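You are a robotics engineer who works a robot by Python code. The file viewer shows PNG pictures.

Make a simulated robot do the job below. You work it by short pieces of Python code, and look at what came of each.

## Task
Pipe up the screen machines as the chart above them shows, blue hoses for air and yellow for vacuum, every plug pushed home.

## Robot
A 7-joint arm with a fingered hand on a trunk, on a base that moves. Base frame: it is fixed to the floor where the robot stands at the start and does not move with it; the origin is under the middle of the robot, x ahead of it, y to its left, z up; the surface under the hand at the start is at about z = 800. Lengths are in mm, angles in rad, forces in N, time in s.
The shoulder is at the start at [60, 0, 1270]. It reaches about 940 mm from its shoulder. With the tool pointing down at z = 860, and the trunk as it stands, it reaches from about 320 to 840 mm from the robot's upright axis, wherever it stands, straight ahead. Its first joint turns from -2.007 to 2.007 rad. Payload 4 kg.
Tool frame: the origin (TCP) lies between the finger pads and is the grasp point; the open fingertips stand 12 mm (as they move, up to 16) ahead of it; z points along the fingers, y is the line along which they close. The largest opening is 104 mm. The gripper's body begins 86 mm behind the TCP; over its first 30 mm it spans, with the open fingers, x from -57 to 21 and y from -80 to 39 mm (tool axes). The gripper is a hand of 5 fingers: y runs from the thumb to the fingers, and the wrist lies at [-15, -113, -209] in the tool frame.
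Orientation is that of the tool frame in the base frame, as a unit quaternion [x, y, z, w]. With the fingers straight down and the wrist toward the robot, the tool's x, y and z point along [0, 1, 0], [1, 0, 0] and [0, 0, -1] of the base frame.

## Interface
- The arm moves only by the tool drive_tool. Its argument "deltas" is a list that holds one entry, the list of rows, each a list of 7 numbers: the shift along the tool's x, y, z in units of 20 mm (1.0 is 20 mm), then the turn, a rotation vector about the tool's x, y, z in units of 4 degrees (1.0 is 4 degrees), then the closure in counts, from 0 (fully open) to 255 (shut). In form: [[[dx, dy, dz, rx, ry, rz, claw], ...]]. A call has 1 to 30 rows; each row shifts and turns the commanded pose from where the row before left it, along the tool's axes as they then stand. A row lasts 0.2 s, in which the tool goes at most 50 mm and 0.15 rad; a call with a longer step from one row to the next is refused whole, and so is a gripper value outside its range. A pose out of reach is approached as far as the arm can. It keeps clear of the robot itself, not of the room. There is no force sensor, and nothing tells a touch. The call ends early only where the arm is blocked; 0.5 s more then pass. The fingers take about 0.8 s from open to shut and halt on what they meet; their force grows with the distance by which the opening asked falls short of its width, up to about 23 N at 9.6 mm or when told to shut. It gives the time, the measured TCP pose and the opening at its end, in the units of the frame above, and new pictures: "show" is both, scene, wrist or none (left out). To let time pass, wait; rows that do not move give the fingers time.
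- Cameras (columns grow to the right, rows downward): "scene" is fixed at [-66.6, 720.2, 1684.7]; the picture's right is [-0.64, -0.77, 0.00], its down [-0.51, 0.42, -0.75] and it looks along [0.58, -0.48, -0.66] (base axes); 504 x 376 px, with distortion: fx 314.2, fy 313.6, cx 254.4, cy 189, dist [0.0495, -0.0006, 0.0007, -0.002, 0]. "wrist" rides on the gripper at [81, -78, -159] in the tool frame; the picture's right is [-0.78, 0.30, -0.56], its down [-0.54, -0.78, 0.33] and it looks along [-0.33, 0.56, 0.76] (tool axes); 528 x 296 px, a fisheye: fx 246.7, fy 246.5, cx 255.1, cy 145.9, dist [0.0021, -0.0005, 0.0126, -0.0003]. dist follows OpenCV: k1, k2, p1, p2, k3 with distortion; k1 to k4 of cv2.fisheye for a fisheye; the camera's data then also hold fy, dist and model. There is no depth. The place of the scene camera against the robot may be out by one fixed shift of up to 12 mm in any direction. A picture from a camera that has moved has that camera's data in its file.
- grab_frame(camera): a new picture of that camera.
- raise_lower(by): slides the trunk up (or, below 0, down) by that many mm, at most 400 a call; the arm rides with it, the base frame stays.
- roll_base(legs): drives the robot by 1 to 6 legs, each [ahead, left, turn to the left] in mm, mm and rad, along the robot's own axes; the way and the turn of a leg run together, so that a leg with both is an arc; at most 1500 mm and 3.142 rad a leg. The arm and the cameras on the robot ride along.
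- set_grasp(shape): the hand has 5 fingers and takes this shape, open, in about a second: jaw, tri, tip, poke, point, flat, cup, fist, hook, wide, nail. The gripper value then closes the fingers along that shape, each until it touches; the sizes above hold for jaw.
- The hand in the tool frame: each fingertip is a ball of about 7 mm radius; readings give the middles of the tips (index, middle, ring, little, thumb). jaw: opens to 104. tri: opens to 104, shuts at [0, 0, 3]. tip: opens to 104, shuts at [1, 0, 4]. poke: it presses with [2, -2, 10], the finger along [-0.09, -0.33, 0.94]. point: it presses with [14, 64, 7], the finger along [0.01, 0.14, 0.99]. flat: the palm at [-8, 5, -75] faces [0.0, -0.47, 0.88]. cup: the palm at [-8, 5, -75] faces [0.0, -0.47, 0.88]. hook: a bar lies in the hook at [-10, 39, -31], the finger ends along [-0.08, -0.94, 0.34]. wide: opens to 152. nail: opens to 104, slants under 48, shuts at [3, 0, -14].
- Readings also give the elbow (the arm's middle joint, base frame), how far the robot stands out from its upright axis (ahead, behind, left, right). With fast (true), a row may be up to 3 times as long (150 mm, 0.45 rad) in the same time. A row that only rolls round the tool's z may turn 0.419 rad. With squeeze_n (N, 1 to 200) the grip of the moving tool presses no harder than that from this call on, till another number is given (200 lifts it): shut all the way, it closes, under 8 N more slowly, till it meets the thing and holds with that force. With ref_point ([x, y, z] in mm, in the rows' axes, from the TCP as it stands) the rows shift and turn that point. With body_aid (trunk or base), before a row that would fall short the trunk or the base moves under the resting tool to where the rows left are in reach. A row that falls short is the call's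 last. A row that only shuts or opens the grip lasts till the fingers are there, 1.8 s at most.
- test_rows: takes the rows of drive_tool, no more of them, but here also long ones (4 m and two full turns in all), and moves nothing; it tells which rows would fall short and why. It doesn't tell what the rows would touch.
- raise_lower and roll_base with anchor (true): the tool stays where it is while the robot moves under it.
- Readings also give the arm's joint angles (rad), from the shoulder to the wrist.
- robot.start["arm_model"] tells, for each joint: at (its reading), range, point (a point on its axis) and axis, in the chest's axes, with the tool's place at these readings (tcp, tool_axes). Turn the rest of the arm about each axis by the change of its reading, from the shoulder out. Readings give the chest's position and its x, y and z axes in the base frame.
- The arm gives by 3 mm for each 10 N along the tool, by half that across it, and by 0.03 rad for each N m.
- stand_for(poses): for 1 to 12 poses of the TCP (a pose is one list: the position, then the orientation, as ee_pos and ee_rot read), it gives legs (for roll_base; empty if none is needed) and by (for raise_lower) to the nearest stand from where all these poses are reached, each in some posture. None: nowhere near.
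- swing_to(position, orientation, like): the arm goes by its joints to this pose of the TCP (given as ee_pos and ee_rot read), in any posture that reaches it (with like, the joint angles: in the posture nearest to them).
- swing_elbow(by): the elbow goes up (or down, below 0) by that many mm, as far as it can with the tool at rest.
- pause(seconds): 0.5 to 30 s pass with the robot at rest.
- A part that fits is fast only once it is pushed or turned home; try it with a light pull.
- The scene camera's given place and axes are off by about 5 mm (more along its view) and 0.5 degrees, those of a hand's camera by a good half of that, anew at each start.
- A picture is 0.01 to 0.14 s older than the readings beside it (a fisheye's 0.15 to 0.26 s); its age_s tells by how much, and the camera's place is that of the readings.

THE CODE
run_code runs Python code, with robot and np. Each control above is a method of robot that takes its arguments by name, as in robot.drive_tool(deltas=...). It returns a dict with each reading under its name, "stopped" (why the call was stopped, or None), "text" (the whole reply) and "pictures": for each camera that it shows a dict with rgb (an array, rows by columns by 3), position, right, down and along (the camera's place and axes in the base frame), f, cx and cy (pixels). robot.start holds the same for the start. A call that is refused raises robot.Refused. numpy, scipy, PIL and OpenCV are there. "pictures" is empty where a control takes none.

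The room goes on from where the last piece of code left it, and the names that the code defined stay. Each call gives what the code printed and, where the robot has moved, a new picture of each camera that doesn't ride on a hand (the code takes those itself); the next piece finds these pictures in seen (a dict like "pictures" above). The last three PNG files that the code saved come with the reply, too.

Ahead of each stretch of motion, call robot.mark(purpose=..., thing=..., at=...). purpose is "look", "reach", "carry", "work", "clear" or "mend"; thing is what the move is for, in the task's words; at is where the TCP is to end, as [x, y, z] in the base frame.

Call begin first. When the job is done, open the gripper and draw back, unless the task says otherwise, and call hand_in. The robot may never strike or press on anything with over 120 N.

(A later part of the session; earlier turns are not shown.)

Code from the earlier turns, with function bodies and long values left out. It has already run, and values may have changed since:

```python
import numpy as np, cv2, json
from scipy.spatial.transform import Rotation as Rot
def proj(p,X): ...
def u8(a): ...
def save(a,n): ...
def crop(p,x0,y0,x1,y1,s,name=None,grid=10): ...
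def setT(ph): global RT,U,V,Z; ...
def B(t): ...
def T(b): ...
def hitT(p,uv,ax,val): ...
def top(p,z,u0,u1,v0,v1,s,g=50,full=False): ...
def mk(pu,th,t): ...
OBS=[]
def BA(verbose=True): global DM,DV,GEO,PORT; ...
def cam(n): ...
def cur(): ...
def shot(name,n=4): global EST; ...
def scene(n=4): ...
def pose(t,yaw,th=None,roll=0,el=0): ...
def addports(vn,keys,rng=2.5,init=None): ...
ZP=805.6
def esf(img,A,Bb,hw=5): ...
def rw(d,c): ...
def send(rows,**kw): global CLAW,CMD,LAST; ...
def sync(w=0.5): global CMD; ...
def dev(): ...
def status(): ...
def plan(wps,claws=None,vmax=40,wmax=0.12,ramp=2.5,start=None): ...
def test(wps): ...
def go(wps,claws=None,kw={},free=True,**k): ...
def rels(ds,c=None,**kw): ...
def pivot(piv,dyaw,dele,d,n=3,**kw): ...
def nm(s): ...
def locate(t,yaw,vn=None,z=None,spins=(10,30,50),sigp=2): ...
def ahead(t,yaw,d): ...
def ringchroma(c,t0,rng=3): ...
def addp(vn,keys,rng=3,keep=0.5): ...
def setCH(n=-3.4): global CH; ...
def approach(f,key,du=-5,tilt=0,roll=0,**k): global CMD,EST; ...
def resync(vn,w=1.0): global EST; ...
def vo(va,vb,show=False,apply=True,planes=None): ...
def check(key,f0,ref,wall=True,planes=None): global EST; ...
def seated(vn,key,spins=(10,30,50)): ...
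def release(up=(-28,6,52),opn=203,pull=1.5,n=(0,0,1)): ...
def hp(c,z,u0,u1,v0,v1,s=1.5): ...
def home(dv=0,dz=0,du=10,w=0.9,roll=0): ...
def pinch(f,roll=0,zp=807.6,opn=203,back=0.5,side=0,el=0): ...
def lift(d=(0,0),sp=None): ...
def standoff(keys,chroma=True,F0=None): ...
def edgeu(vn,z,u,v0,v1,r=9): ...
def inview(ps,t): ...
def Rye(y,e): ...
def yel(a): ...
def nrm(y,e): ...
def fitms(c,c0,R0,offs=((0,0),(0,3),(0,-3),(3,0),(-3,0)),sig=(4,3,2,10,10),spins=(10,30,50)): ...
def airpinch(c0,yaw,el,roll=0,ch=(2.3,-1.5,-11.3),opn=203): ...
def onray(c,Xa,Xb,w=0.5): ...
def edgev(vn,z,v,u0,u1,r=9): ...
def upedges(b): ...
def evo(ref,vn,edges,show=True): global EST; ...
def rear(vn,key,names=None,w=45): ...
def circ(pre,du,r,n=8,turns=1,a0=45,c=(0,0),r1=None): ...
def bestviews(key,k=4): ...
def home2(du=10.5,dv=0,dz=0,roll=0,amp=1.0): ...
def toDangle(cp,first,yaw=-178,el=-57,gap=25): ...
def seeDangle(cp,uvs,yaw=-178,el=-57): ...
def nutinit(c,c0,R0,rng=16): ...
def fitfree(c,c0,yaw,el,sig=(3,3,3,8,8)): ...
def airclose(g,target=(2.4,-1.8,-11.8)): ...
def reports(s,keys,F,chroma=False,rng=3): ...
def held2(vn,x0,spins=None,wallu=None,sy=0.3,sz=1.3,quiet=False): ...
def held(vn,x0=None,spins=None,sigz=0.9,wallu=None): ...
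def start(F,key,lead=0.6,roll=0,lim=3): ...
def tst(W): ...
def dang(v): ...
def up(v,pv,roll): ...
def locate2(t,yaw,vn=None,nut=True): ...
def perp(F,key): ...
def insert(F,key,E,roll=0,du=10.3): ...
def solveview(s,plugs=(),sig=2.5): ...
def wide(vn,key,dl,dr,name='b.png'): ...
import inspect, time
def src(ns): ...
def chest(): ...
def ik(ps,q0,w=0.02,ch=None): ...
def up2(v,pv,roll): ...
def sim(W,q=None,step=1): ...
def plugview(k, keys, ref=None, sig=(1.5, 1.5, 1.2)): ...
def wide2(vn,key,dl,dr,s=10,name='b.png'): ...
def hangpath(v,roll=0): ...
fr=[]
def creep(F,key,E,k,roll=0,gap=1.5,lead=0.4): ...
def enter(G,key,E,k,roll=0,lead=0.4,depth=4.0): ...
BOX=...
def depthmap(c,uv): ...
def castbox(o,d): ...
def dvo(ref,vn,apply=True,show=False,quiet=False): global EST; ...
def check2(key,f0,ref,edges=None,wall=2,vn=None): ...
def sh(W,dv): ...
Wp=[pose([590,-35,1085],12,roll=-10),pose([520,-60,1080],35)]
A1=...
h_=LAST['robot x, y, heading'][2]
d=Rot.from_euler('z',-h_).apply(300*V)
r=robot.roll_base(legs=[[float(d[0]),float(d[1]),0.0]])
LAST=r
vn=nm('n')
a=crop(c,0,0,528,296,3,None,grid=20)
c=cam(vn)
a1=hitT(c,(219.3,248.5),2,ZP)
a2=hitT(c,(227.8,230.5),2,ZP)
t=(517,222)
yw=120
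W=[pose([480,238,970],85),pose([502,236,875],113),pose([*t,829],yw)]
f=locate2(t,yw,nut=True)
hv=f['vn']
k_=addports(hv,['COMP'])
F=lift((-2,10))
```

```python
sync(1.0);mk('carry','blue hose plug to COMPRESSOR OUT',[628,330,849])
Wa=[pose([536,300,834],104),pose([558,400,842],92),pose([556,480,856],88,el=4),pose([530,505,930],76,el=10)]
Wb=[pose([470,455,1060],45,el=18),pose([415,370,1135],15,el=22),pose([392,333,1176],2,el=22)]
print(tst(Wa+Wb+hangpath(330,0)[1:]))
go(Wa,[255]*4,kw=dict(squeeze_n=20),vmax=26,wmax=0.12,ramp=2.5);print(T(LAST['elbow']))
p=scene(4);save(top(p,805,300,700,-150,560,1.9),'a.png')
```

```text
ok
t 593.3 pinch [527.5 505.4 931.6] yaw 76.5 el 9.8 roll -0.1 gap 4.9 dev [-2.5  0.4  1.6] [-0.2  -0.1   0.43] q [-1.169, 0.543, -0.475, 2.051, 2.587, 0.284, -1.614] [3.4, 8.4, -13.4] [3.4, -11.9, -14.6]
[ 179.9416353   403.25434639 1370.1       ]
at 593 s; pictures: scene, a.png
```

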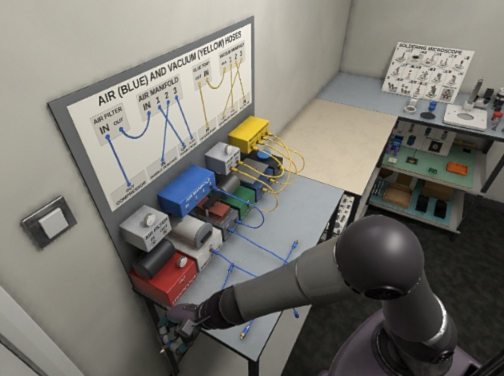

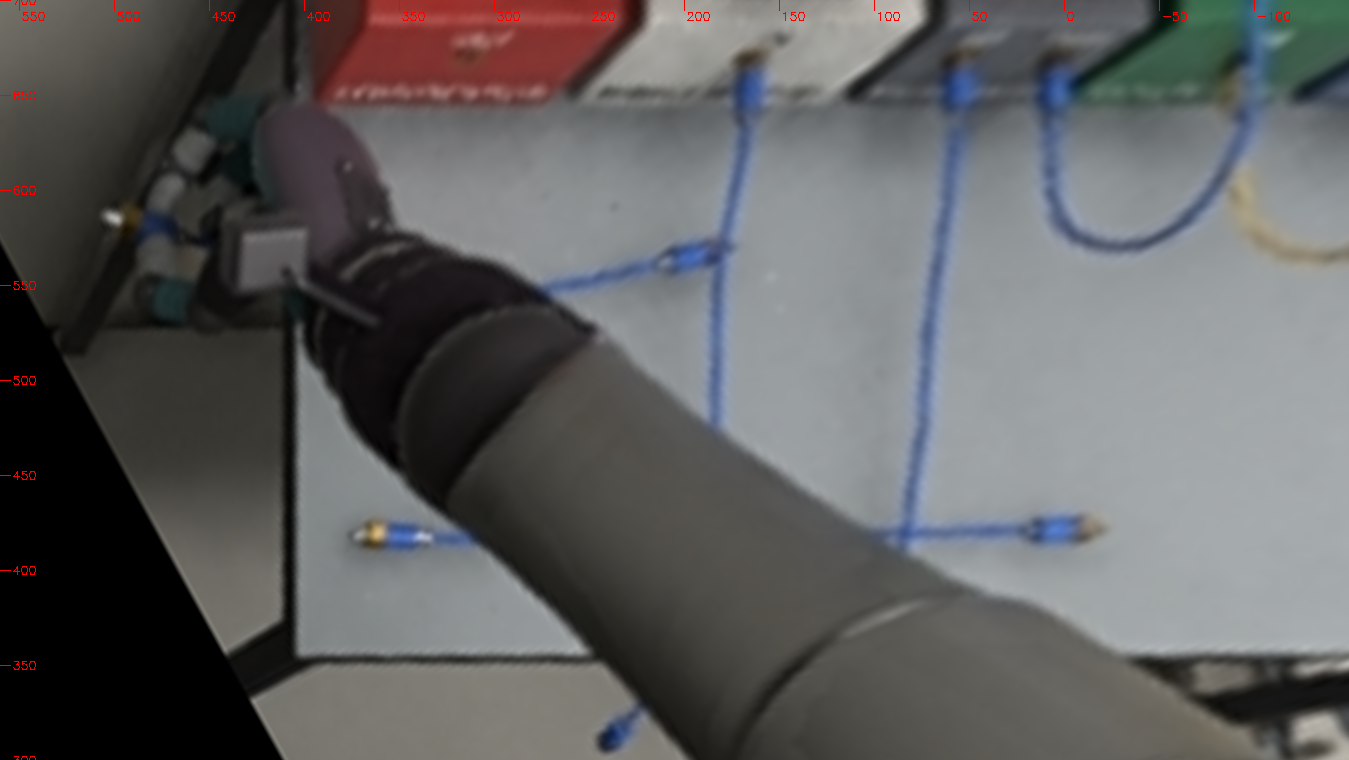

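```python
Wb=[pose([505,500,1010],62,el=15),pose([490,430,1105],42,el=20),pose([470,370,1160],22,el=22),pose([388,333,1178],2,el=22)]
print(tst(Wb+hangpath(330,0)[1:]))
go(Wb,[255]*4,vmax=22,wmax=0.12,ramp=5.5);print(T(LAST['elbow']))
fr=[]
for i in range(5):
    p=scene(1);fr.append(crop(p,220,230,330,376,3,None,grid=20))
save(np.hstack(fr),'a.png');print(proj(p,B([356,333,800])),proj(p,B([325,333,850])))
```

```text
would fall short: row 2, 3, 4, 5, 6, 7, 8, 9 (row 2: the arm would meet the robot's body; short by 109.0 mm and 0.332 rad; another posture of the arm 
NOT MOVED would fall short: row 7, 8, 9, 10, 11, 12, 13, 14, 15, 16, 17, 18, 19, 20, 21, 22 (row 7: the arm would meet the robot's body; short by 10.0 mm and 0.035 rad; another posture of the arm reaches the last pose; with body_aid the robot looks for a place from which the rows are in reach)
Traceback (most recent call last):
  File "code265", line 3, in <module>
    go(Wb,[255]*4,vmax=22,wmax=0.12,ramp=5.5);print(T(LAST['elbow']))
    ~~^^^^^^^^^^^^^^^^^^^^^^^^^^^^^^^^^^^^^^^
  File "code54", line 42, in go
    if t!='ok': print('NOT MOVED',t);raise RuntimeError('reach')
                                     ^^^^^^^^^^^^^^^^^^^^^^^^^^^
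RuntimeError: reach
at 593 s; pictures: scene
```

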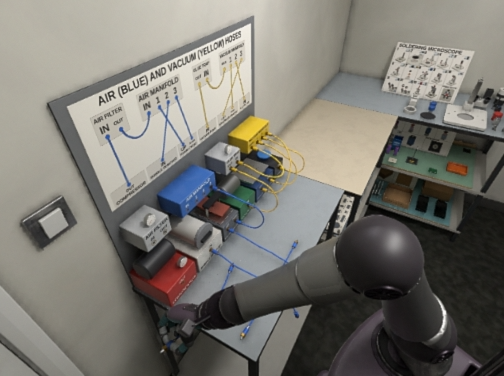

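```python
def ftest(W,**k):
    ps,cs=plan(W,**k);n=len(ps);idx=np.unique(np.round(np.linspace(0,n-1,min(n,30))).astype(int));t=test([ps[i] for i in idx]);return t if t=='ok' else t[17:170]
D=[pose([392,333,1070],2,el=19),pose([478,331,958],1,el=8),pose([540,330,887],0),pose([576,327,855],-1,el=-5),pose([629,327,853],-1,el=-9)]
C={}
C['old']=[pose([470,455,1060],45,el=18),pose([415,370,1135],15,el=22),pose([392,333,1176],2,el=22)]
for e in (22,12,4):
    C['a%d'%e]=[pose([505,500,1010],62,el=e*.7),pose([490,430,1105],42,el=e),pose([470,370,1160],22,el=e),pose([392,333,1178],2,el=e)]
    C['b%d'%e]=[pose([530,490,1010],45,el=e*.7),pose([520,420,1105],15,el=e),pose([480,360,1160],3,el=e),pose([392,333,1178],2,el=e)]
    C['c%d'%e]=[pose([500,500,1010],70,el=e*.7),pose([470,440,1105],60,el=e),pose([430,390,1160],40,el=e),pose([385,350,1178],20,el=e)]
for n_,W in C.items(): print(n_,ftest(W),'|',ftest(W+D))
```

```text
old  row 4, 5, 6, 7, 8, 9, 10, 11, 12, 13, 14 (row 4: the arm would meet the robot's body; short by 17.0 mm and 0.07 rad; another posture of the arm reaches  |  row 4, 5, 6, 7, 8, 9, 10, 11, 12, 13 (row 4: the arm would meet the robot's body; short by 20.0 mm and 0.07 rad; another posture of the arm reaches the 
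a22  row 4, 5, 6, 7, 8, 9, 10, 11, 12, 13, 14 (row 4: the arm would meet the robot's body; short by 11.0 mm and 0.035 rad; another posture of the arm reaches |  row 4, 5, 6, 7, 8, 9, 10, 11, 12, 13, 14, 15, 16, 17, 18, 19, 20, 21, 22, 23, 24, 25 (row 4: the arm would meet the robot's body; short by 12.0 mm and 0
b22 ok | ok
c22  row 6, 7, 8, 9, 10, 11, 12, 13 (row 6: joint 1, 5 at its end (1 is at the shoulder); short by 30.0 mm and 0.052 rad; another posture of the arm reaches  |  row 11, 12, 15, 16, 17, 18, 19, 20, 21, 22 (row 11: the arm would meet the robot's body; short by 13.0 mm and 0.052 rad; another posture of the arm reac
a12 ok | ok
b12 ok | ok
c12  row 13, 14 (row 13: the arm would meet the robot's body; short by 10.0 mm and 0.052 rad; another posture of the arm reaches the last pose; with body_aid |  row 12, 15, 16, 17 (row 12: the arm would meet the robot's body; short by 16.0 mm and 0.122 rad; another posture of the arm reaches the last pose; with 
a4 ok | ok
b4 ok | ok
c4 ok | ok
at 593 s; pictures: scene
```

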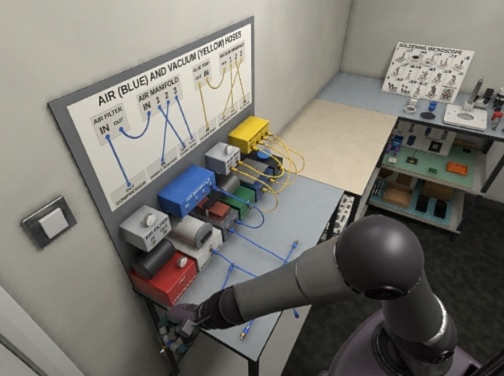

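```python
e=18;Wb=[pose([530,490,1010],45,el=e*.7),pose([520,420,1105],15,el=e),pose([480,360,1160],3,el=e),pose([388,333,1178],2,el=e)]
t_=ftest(Wb,vmax=22,wmax=0.12,ramp=5.5);print(t_,ftest(Wb+D));assert t_=='ok'
go(Wb,[255]*4,vmax=22,wmax=0.12,ramp=5.5);print(T(LAST['elbow']))
fr=[]
for i in range(5):
    p=scene(1);fr.append(crop(p,220,200,330,376,3,None,grid=20))
save(np.hstack(fr),'a.png');print(proj(p,B([356,333,800])),proj(p,B([325,333,850])))
```

```text
ok ok
t 599.6 pinch [ 385.9  331.5 1177.7] yaw 2.2 el 18.2 roll 0.2 gap 3.9 dev [-2.1 -1.5 -0.3] [ 0.25 -0.17  0.32] q [-1.616, -0.283, -0.429, 2.089, 2.117, -1.506, -0.342] [5.4, 8.2, -12.2] [2.2, -12.5, -14.7]
[  24.59462045  181.86817931 1405.1       ]
[267.60162502 337.17385392] [278.4581014  334.36175508]
at 602 s; pictures: scene, a.png
```

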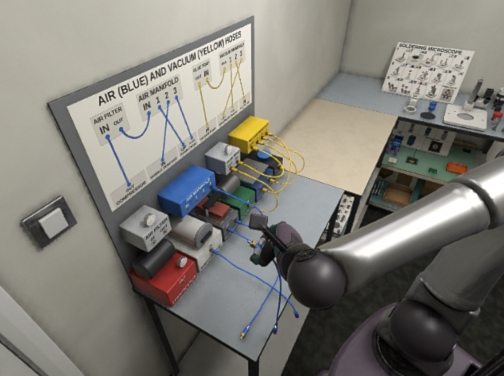

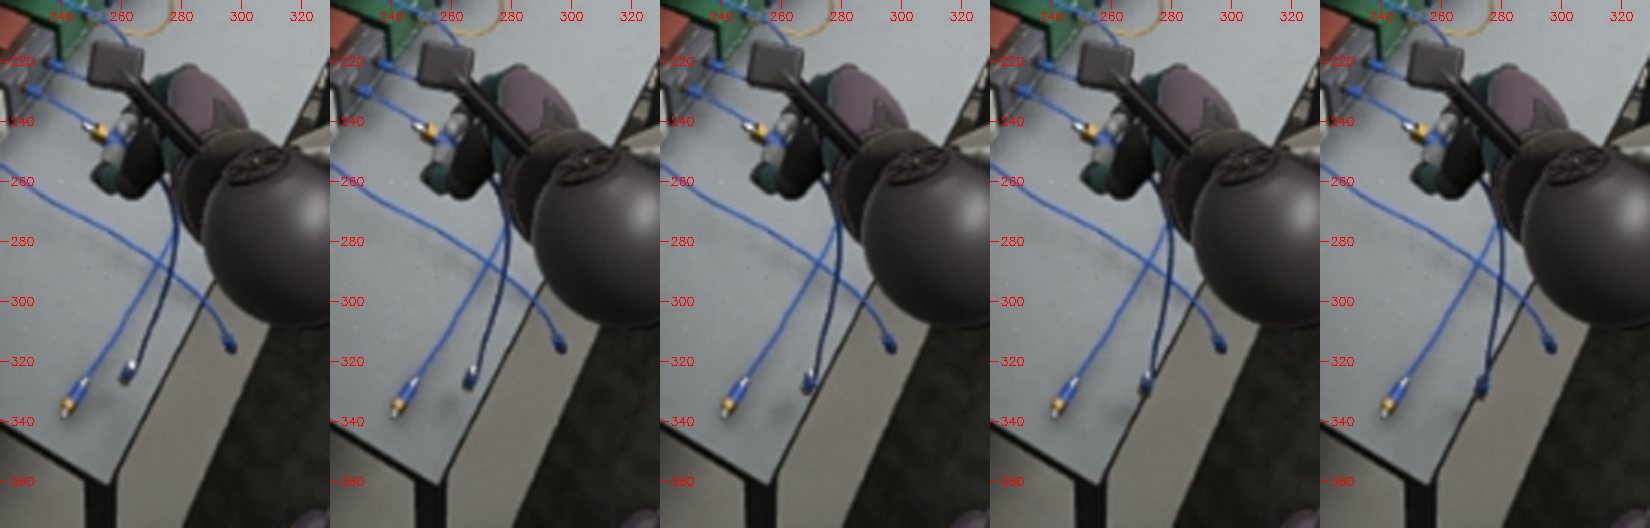

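```python
robot.pause(seconds=3)
Wb=[pose([374,333,1120],2,el=18),pose([388,333,1060],2,el=17),pose([478,331,958],1,el=8),pose([540,329,887],0),pose([576,327,856],-1,el=-5)]
t_=ftest(Wb,vmax=26,wmax=0.1,ramp=3);print(t_,ftest(Wb+D[-1:]));assert t_=='ok'
go(Wb,[255]*5,vmax=26,wmax=0.1,ramp=3);print(T(LAST['elbow']))
s,F2=standoff(['COMP'],chroma=False,F0=F)
```

```text
ok ok
t 610.5 pinch [575.6 324.6 855.6] yaw -0.9 el -5.1 roll 0.3 gap 3.9 dev [-0.4 -2.4 -0.4] [0.31 0.12 0.09] q [-0.958, 0.846, -0.332, 1.635, 2.498, -0.81, -0.606] [4.7, 8.3, -12.5] [2.0, -11.8, -14.8]
[ 272.34387899  419.9347349  1303.9       ]
s146 COMP 0.46 [0.9 0.7]
[ 0.5 -0.1  0.1] [('COMP', [0.2, 0.1])] [ 645.7  849.9  706.2 1014.3]
s146 x [ 0.8 -0.2  0.2  4.8  8.9 25.2] ym -0.2 cost 0.44 tip [603.4 328.9 854.5] centre [577.5 327.2 852.7] yaw 3.8 el 3.8
at 611 s; pictures: scene, b.png, a.png
```

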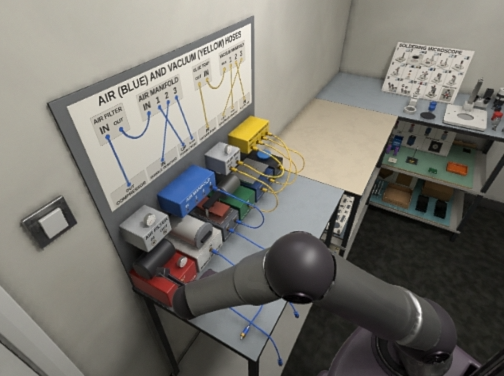

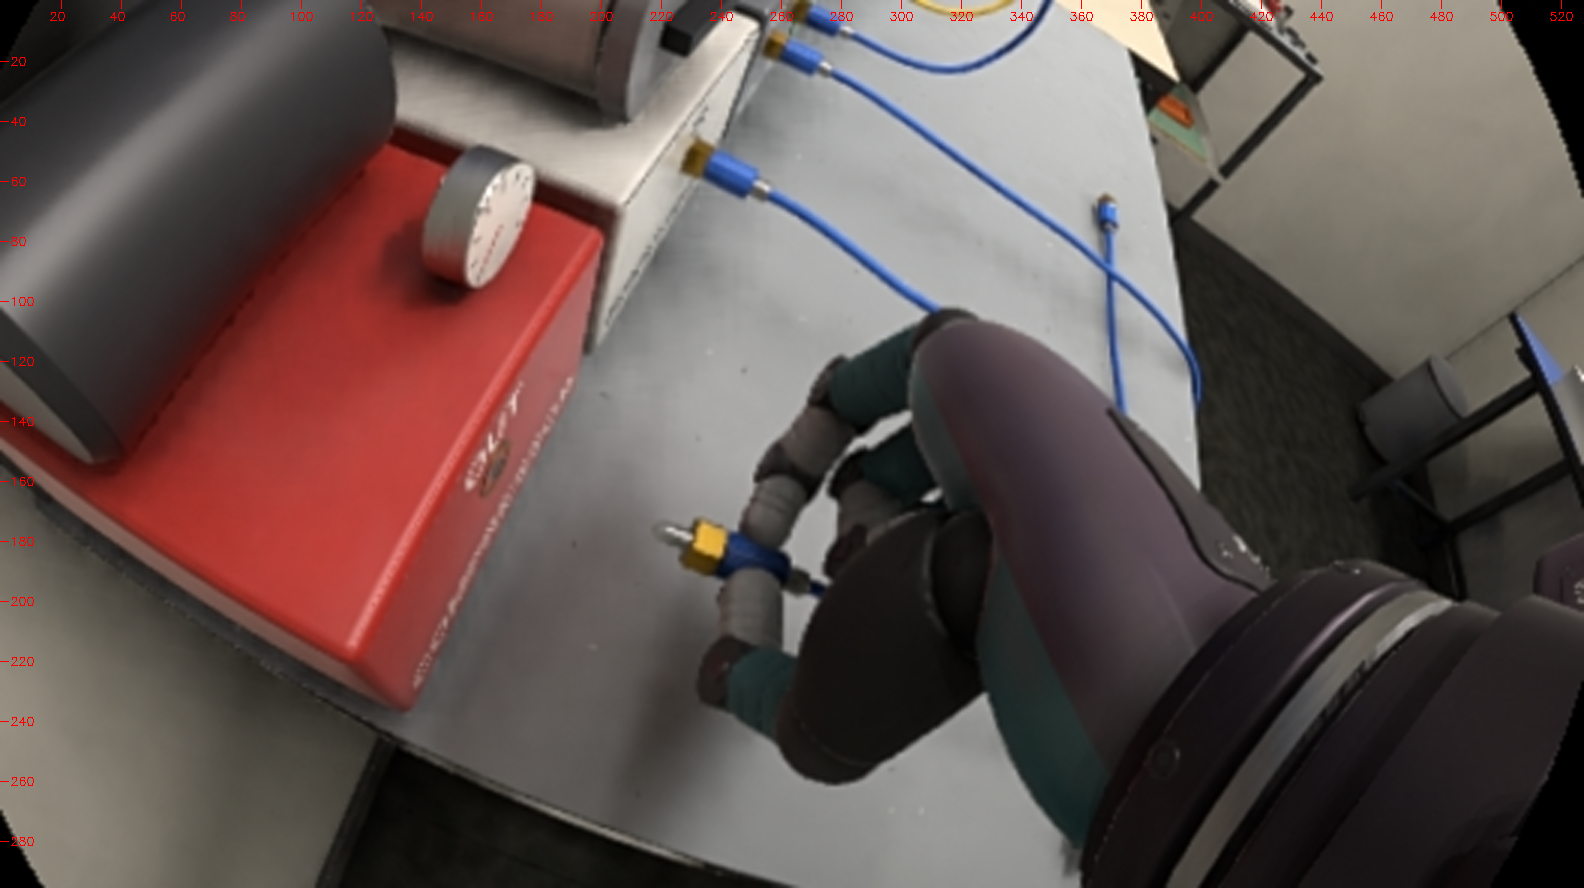

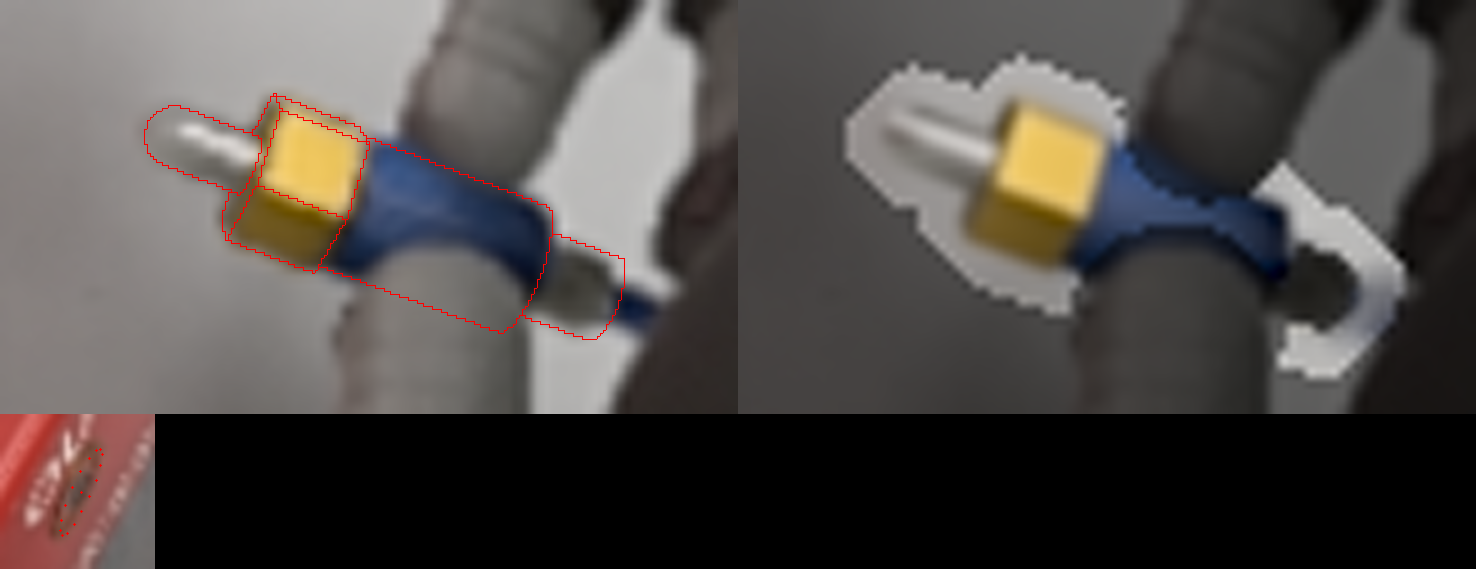

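```python
solveview(s,['BUB','UP']);c=cam(s);uv=proj(c,PORT['COMP']);print(uv,[o[2] for o in OBS if o[0]==s])
x,y=int(uv[0]),int(uv[1]);a=crop(c,x-14,y-16,x+14,y+16,24,None,grid=0);a=u8(np.clip((a.astype(float)-40)*2,0,255)).copy()
g_=cv2.resize(c['rgb'][y-16:y+16,x-14:x+14,0].astype(np.float32)-c['rgb'][y-16:y+16,x-14:x+14,1],None,fx=24,fy=24,interpolation=cv2.INTER_CUBIC);b=u8(np.repeat(((g_-g_.min())/(np.ptp(g_))*255)[...,None],3,2)).copy()
ang=np.linspace(0,2*np.pi,24,endpoint=False)
for im in (a,b):
    for r_ in (0.01,8.1):
        for w in proj(c,PORT['COMP']+np.outer(np.cos(ang),V)*r_+np.outer(np.sin(ang),Z)*r_): cv2.circle(im,tuple(int(i) for i in (w-[x-14,y-16]+.5)*24),3,(0,255,0),-1)
save(np.hstack([a,b]),'a.png')
```

```text
s146 BUB centre-port [-17.3   2.1   0.1] [-0.3  2.1  0.1 -3.4  0.5 35.6] cost 0.40
s146 UP centre-port [-17.    2.5   0. ] [-0.   2.5  0.  -2.2  0.4 19.9] cost 0.36
view shift [0.  0.6 1.9] [ 0.01 -0.   -0.05] res [-0.7 -0.2  0.6 -0.1  0.4  0.6] sd [0.4 0.5 0.7]
[165.44912598 156.06009564] [array([165.77989677, 156.15540954])]
at 611 s; pictures: a.png
```

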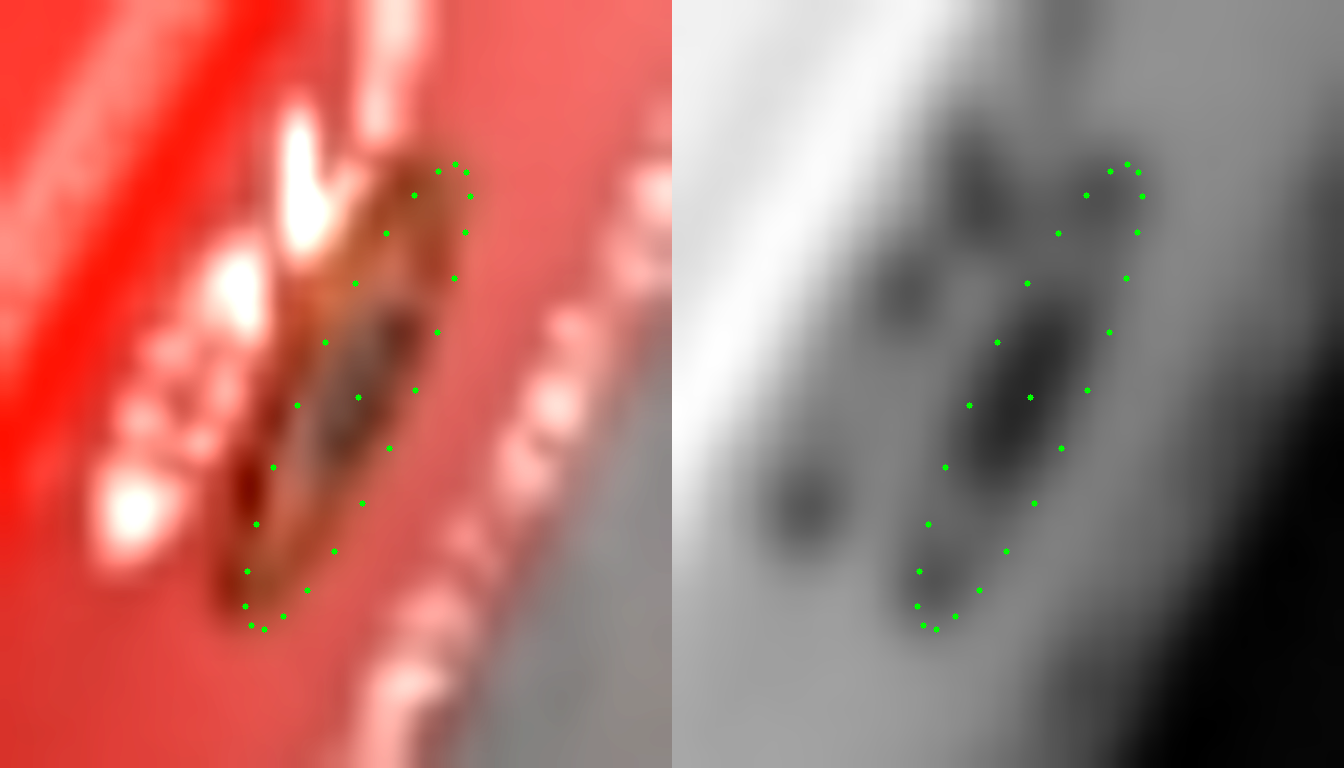

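```python
PORT['COMP']=PORT['COMP']-0.3*V
F2=held(s,F2['x']);resync(s)
approach(F2,'COMP',du=-6,tilt=1,roll=0)
F3=check2('COMP',F2,s);print(perp(F3,'COMP'));k=F3['vn'];d=plugview(k,['BUB','UP'],s)
crop(cam(k),0,0,528,296,3,'b.png',grid=20);None
```

```text
s146 x [ 0.9 -0.3  0.2  5.5 10.  24.9] ym -0.2 cost 0.40 tip [602.9 329.8 856.7] centre [577.1 327.8 854.4] yaw 4.4 el 4.9
t 612.2 pinch [611.  326.5 852.3] yaw -5.4 el -8.9 roll -1.1 gap 3.7 dev [-1.  -0.6 -0.6] [-0.24  0.    0.17] q [-0.829, 0.944, -0.204, 1.396, 2.512, -1.019, -0.674] [4.7, 8.3, -12.5] [2.0, -12.6, -13.4]
dvo s146 k147 d [-0.1 -1.  -0.1] [ 0.16  0.27 -0.01] sd [0.12 0.12 0.3 ] rms 0.45
k147 x [ 0.8  0.3  1.1  6.1  9.1 20.5] ym 0.1 cost 0.48 tip [638.6 330.  851.2] centre [612.6 329.7 851.2] yaw 0.7 el -0.1
   tip-port [-7.   0.5  1.4] centre-port [-33.    0.2   1.4] dev [-0.8 -0.2  1.1]
(-0.4363115122845466, -0.1244030630786548, array([ 0.91091159, -0.4126016 ]))
k147 BUB centre-port [-18.3   0.5   0.1] [-1.3  0.5  0.1 -3.1  0.8 37.1] cost 0.48
s146 BUB centre-port [-17.2   0.7   0.3] [-0.2  0.7  0.3 -3.4  0.4 35.4] cost 0.41
k147 UP centre-port [-18.2  -0.   -0. ] [-1.2 -0.  -0.  -0.6  0.6 19.9] cost 0.47
s146 UP centre-port [-17.   -0.2   0.1] [-0.  -0.2  0.1 -3.   0.1 20.5] cost 0.36
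shift [ 1.1 -0.1  0.1] res [-0.1  0.1 -0.1 -0.2] sd [0.3 1.1 0.7]
at 613 s; pictures: scene, a.png, b.png
```

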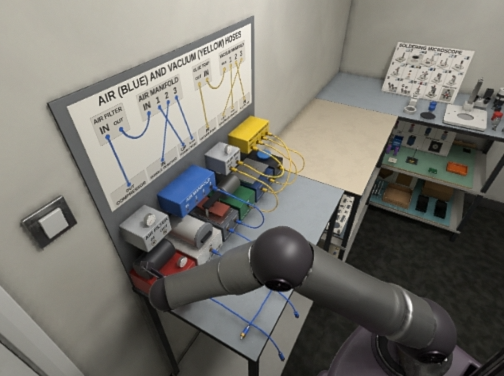

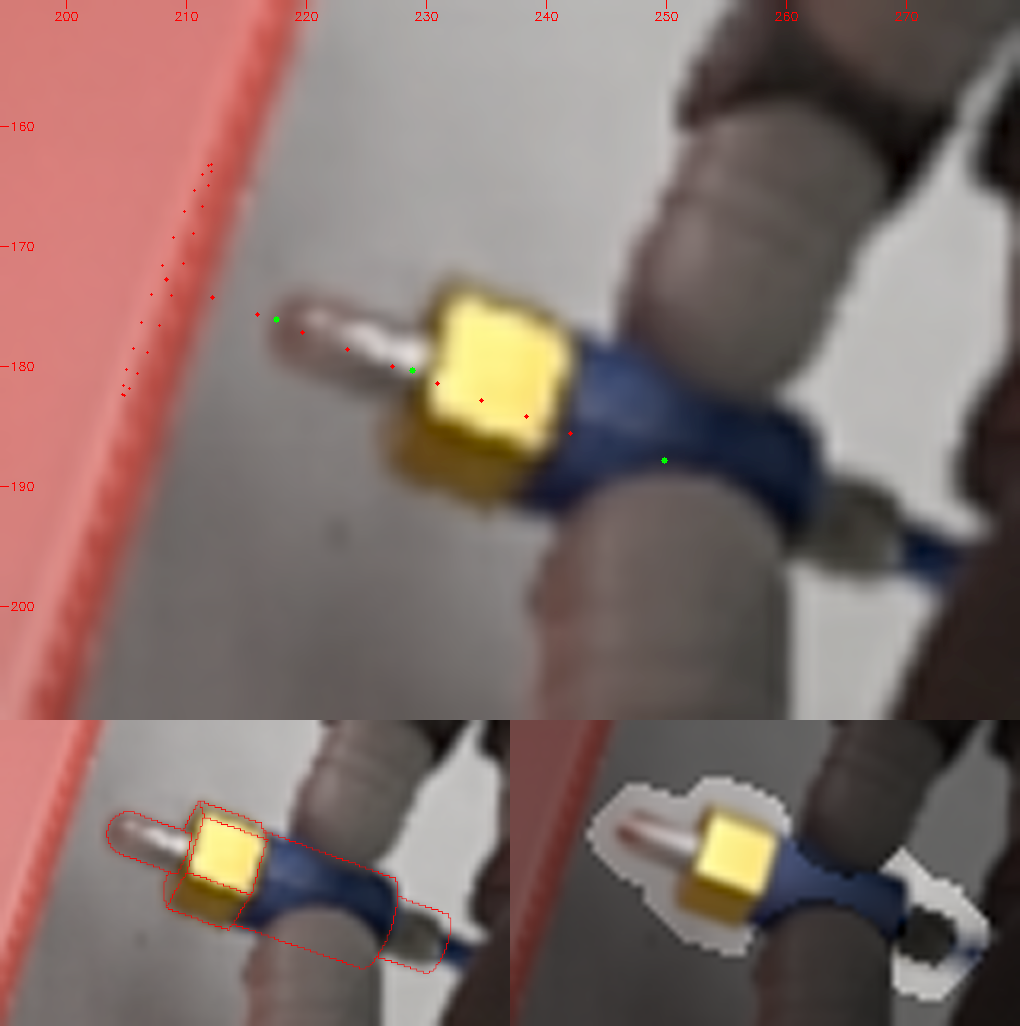

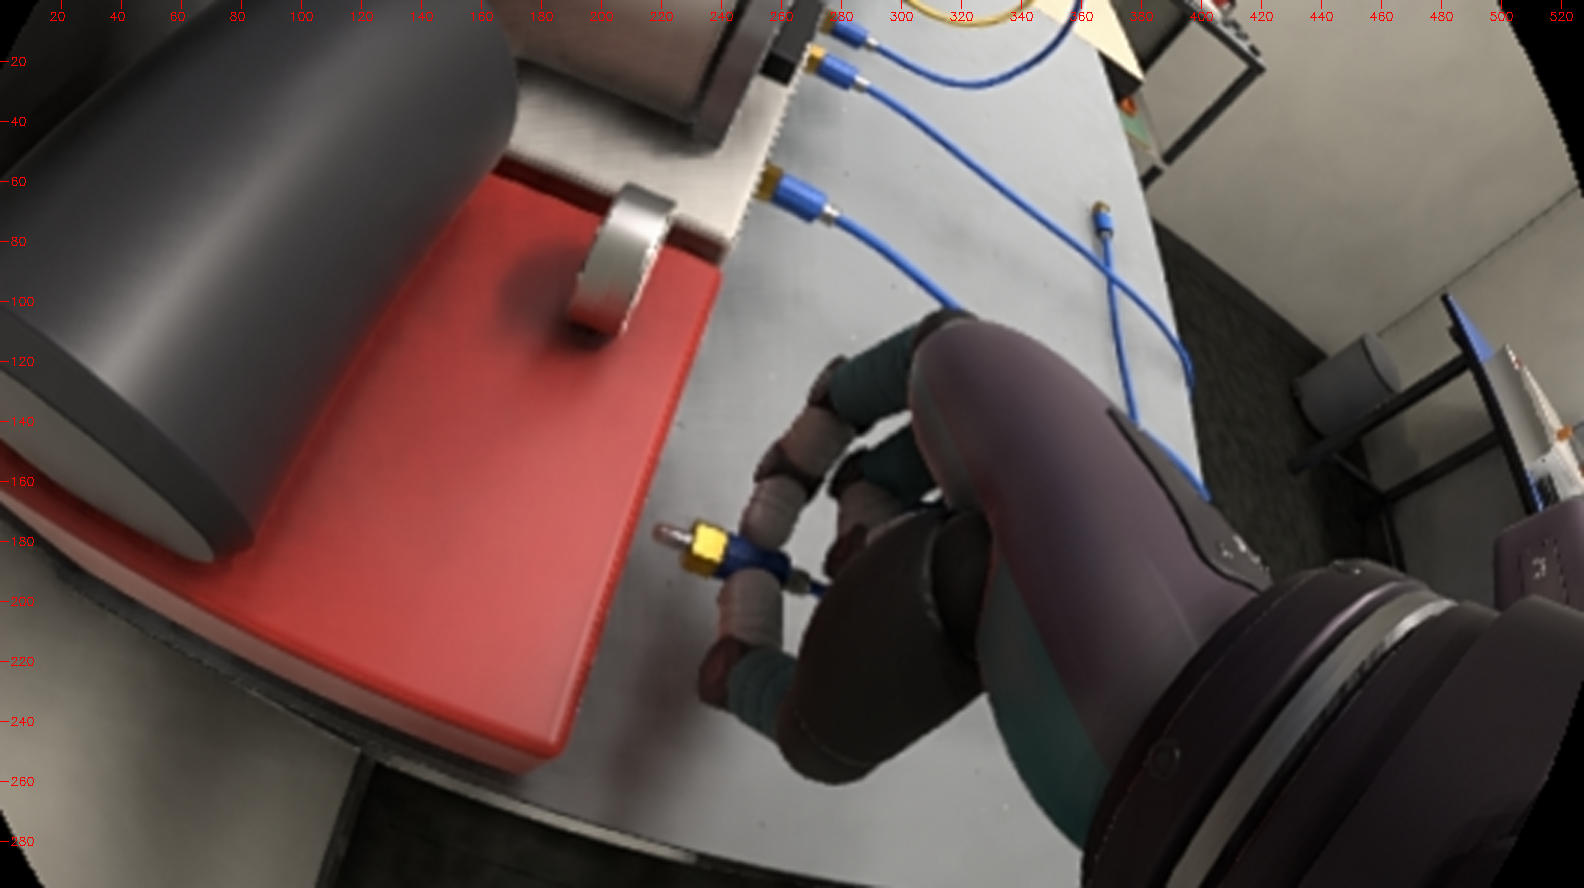

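```python
DV[k][:3]+=B([d[0],0,0]);EST=(LAST,cam(k)['tool2']);F3['e'][0]+=d[0];F3['c']=F3['c']+U*d[0]-0.5*Z-0.2*V;F3['e'][1:]-=[0.2,0.5]
mk('work','blue hose plug into COMPRESSOR OUT',[628,330,849])
G=creep(F3,'COMP',None,k,roll=0,gap=2.0)
if abs(perp(G,'COMP')[1])<1.5 and np.abs(G['e'][1:]).max()<2.2:
    G=enter(G,'COMP',None,k,roll=0,lead=0.5)
wide2(G['vn'],'COMP',15,160,s=7)
```

```text
t 613.3 pinch [615.2 326.1 851.8] yaw -5.4 el -8.9 roll -1.1 gap 3.7 dev [-0.5 -0.7 -0.2] [-0.17  0.    0.12] q [-0.822, 0.953, -0.201, 1.381, 2.513, -1.025, -0.679] [3.9, 8.1, -12.5] [2.0, -12.6, -13.4]
dvo k147 k148 d [-2.   0.8 -0.5] [ 0.01 -0.04  0.01] sd [0.13 0.08 0.18] rms 0.14
k148 x [ 0.3  0.2  0.4  2.4  7.7 23.1] ym 0.2 cost 0.46 tip [641.8 328.4 849.7] centre [615.8 329.7 850.3] yaw -3.0 el -1.4
   tip-port [-3.9 -1.2 -0.2] centre-port [-29.8   0.2   0.5] dev [-0.9 -0.1  1.5]
in-picture: centre -0.0 tip -1.0
t 614.8 pinch [622.2 328.6 850.7] yaw -5.5 el -8.9 roll -1.2 gap 4.1 dev [-1.3  0.7 -1. ] [-0.28  0.03  0.1 ] q [-0.813, 0.97, -0.194, 1.344, 2.515, -1.04, -0.689] [4.1, 9.0, -13.2] [1.3, -12.2, -15.3]
dvo k147 k149 d [-0.7  0.4 -0.7] [ 0.11  0.08 -0.02] sd [0.13 0.1  0.26] rms 0.23
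k149 x [-1.5 -0.4  0.1  4.5 16.1 20.1] ym -0.4 cost 0.49 tip [648.4 330.5 852.1] centre [622.6 330.9 849. ] yaw -1.0 el 6.8
   tip-port [2.7 0.9 2.2] centre-port [-23.1   1.4  -0.9] dev [-0.2  0.3  0.4]
in-picture: centre 1.6 tip -0.1
at 615 s; pictures: scene, a.png, b.png
```

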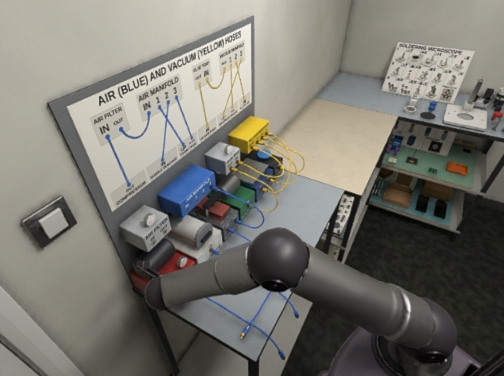

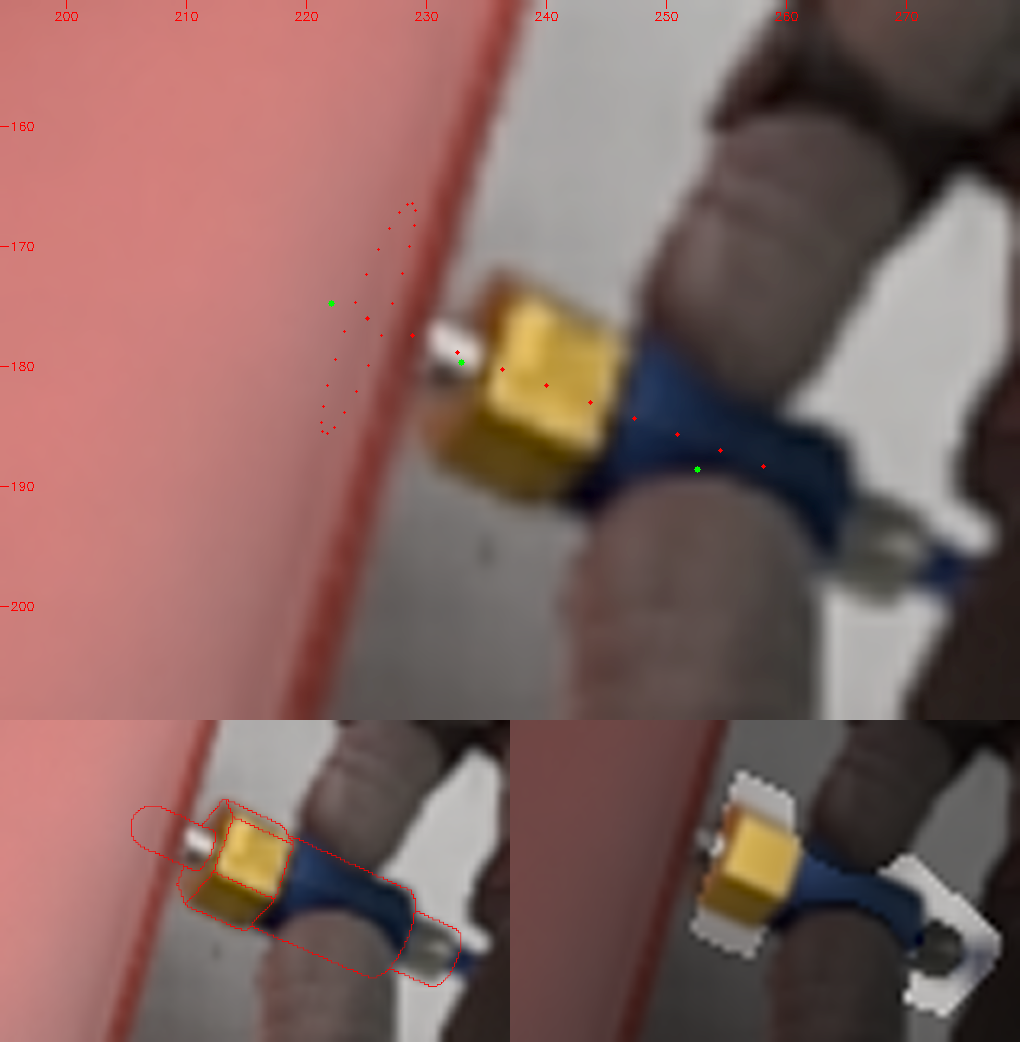

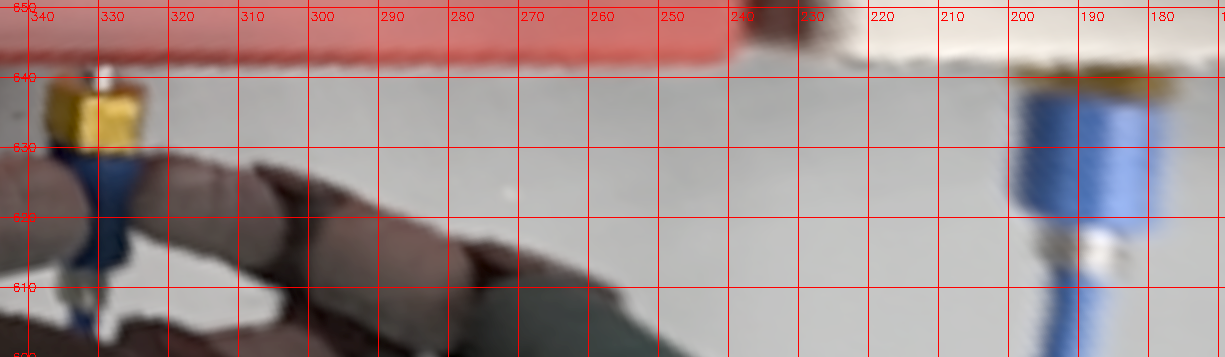

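```python
rels([[0,-0.1,1.3],[0.3,0,1.3],[0,0,0]])
G=check2('COMP',G,k);print(perp(G,'COMP'));wide2(G['vn'],'COMP',15,160,s=7)
```

```text
t 615.5 pinch [623.3 327.9 851.5] yaw -5.3 el -8.9 roll -1.1 gap 4.0 dev [-0.5  0.  -2.8] [-0.18  0.01  0.23] q [-0.813, 0.967, -0.192, 1.346, 2.513, -1.04, -0.693] [4.1, 9.0, -13.2] [1.3, -12.2, -15.3]
dvo k147 k150 d [ 1.9  0.5 -0.5] [ 0.06  0.1  -0.09] sd [0.24 0.12 0.25] rms 0.28
k150 x [-1.4 -0.1  1.   3.4 10.9 23.4] ym -0.4 cost 0.57 tip [651.7 330.3 851.5] centre [625.7 331.2 850.9] yaw -2.0 el 1.5
   tip-port [6.1 0.7 1.7] centre-port [-19.9   1.7   1. ] dev [ 2.5  0.4 -1.1]
(1.0679717471444787, -0.0497131181626975, array([ 0.90709331, -0.42092961]))
at 616 s; pictures: scene, a.png, b.png
```

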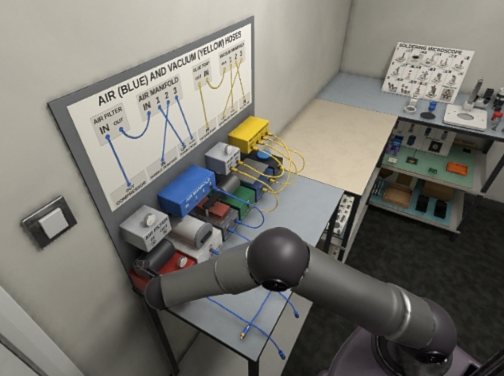

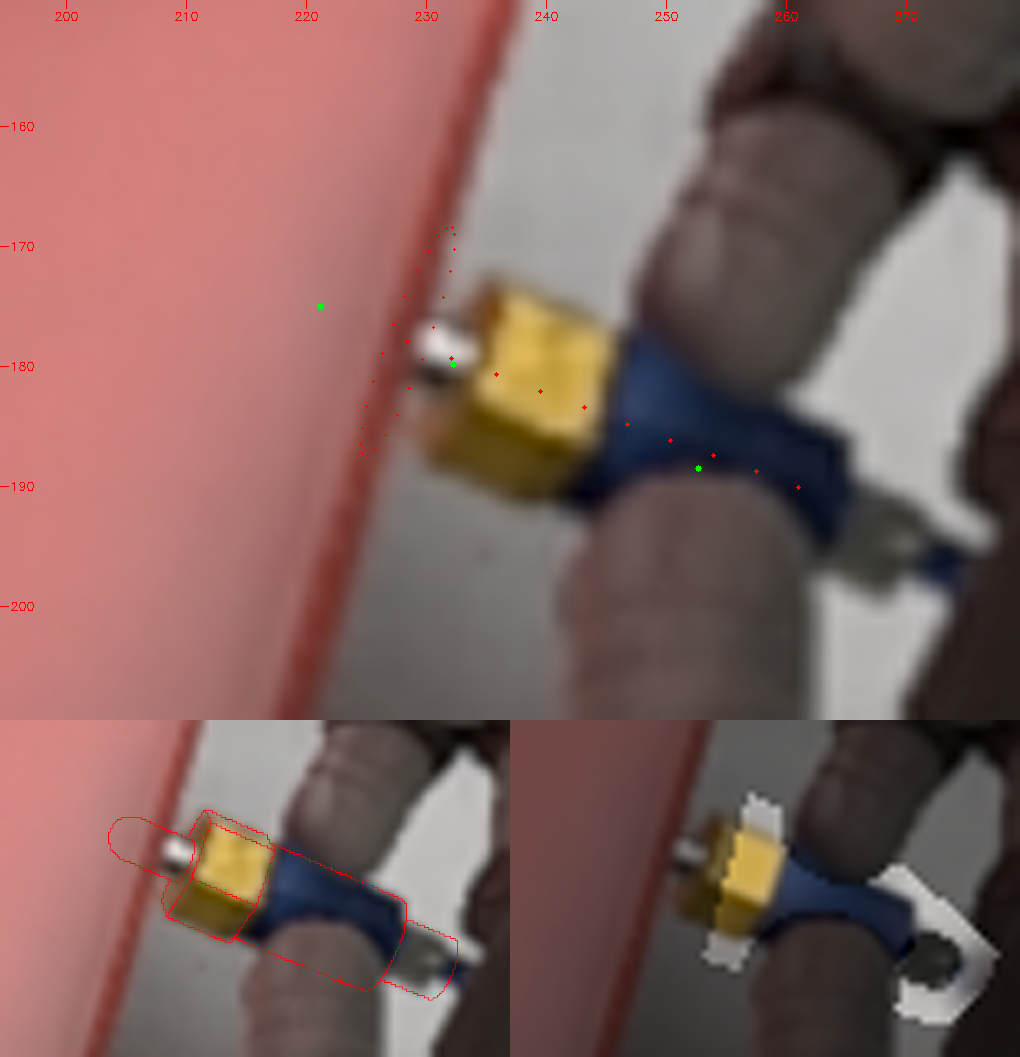

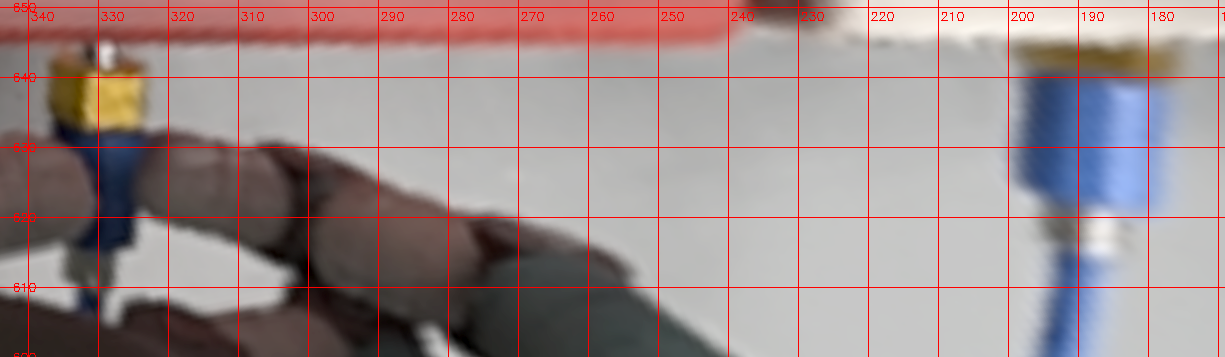

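```python
BOX+=[(700,785,275,392,878,955),(660,674,272,305,878,908),(652,785,140,235,878,960),(724,740,-83,-43,1057,1098),(724,740,300,341,1057,1098)]
srcd=inspect.getsource(dvo).replace("(idx==8)","(idx==8)|(idx==16)").replace("    for sg in (2.0,0.9):","    for sg in (3.5,2.0,0.9):")
print([i for i,b in enumerate(BOX) if b[0]==700])
exec(srcd)
for n_ in ('k148','k149','k150'): dvo(k,n_,apply=False)
home2(9.8,-0.7,0.6,roll=0,amp=0.8)
H=check2('COMP',G,k);print(perp(H,'COMP'));wide2(H['vn'],'COMP',15,160,s=7)
```

```text
[16]
dvo k147 k148 d [-2.3  0.8 -0.6] [ 0.   -0.05  0.01] sd [0.08 0.08 0.15] rms 0.13
dvo k147 k149 d [-0.8  0.4 -0.4] [ 0.11  0.04 -0.02] sd [0.11 0.11 0.2 ] rms 0.22
dvo k147 k150 d [-1.4  0.3 -0.5] [ 0.06  0.02 -0.02] sd [0.11 0.11 0.19] rms 0.22
t 617.8 pinch [630.8 329.2 853.4] yaw -5.4 el -9.1 roll -1.2 gap 4.1 dev [-2.8  1.1 -1.5] [-0.27  0.14  0.22] q [-0.803, 0.983, -0.185, 1.309, 2.515, -1.059, -0.707] [4.1, 8.4, -13.3] [-0.3, -10.7, -16.2]
dvo k147 k151 d [-1.5 -0.4 -0.8] [ 0.1   0.01 -0.1 ] sd [0.12 0.12 0.21] rms 0.28
k151 x [-3.1 -0.7  0.8  3.2  9.2 20. ] ym -0.9 cost 0.61 tip [653.9 329.9 852.6] centre [627.9 330.9 852.7] yaw -2.2 el -0.2
   tip-port [8.2 0.3 2.8] centre-port [-17.8   1.3   2.9] dev [-3.4  0.3  0. ]
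(0.02277671986497622, -0.865090250814561, array([ 0.908294  , -0.41833241]))
at 618 s; pictures: scene, a.png, b.png
```

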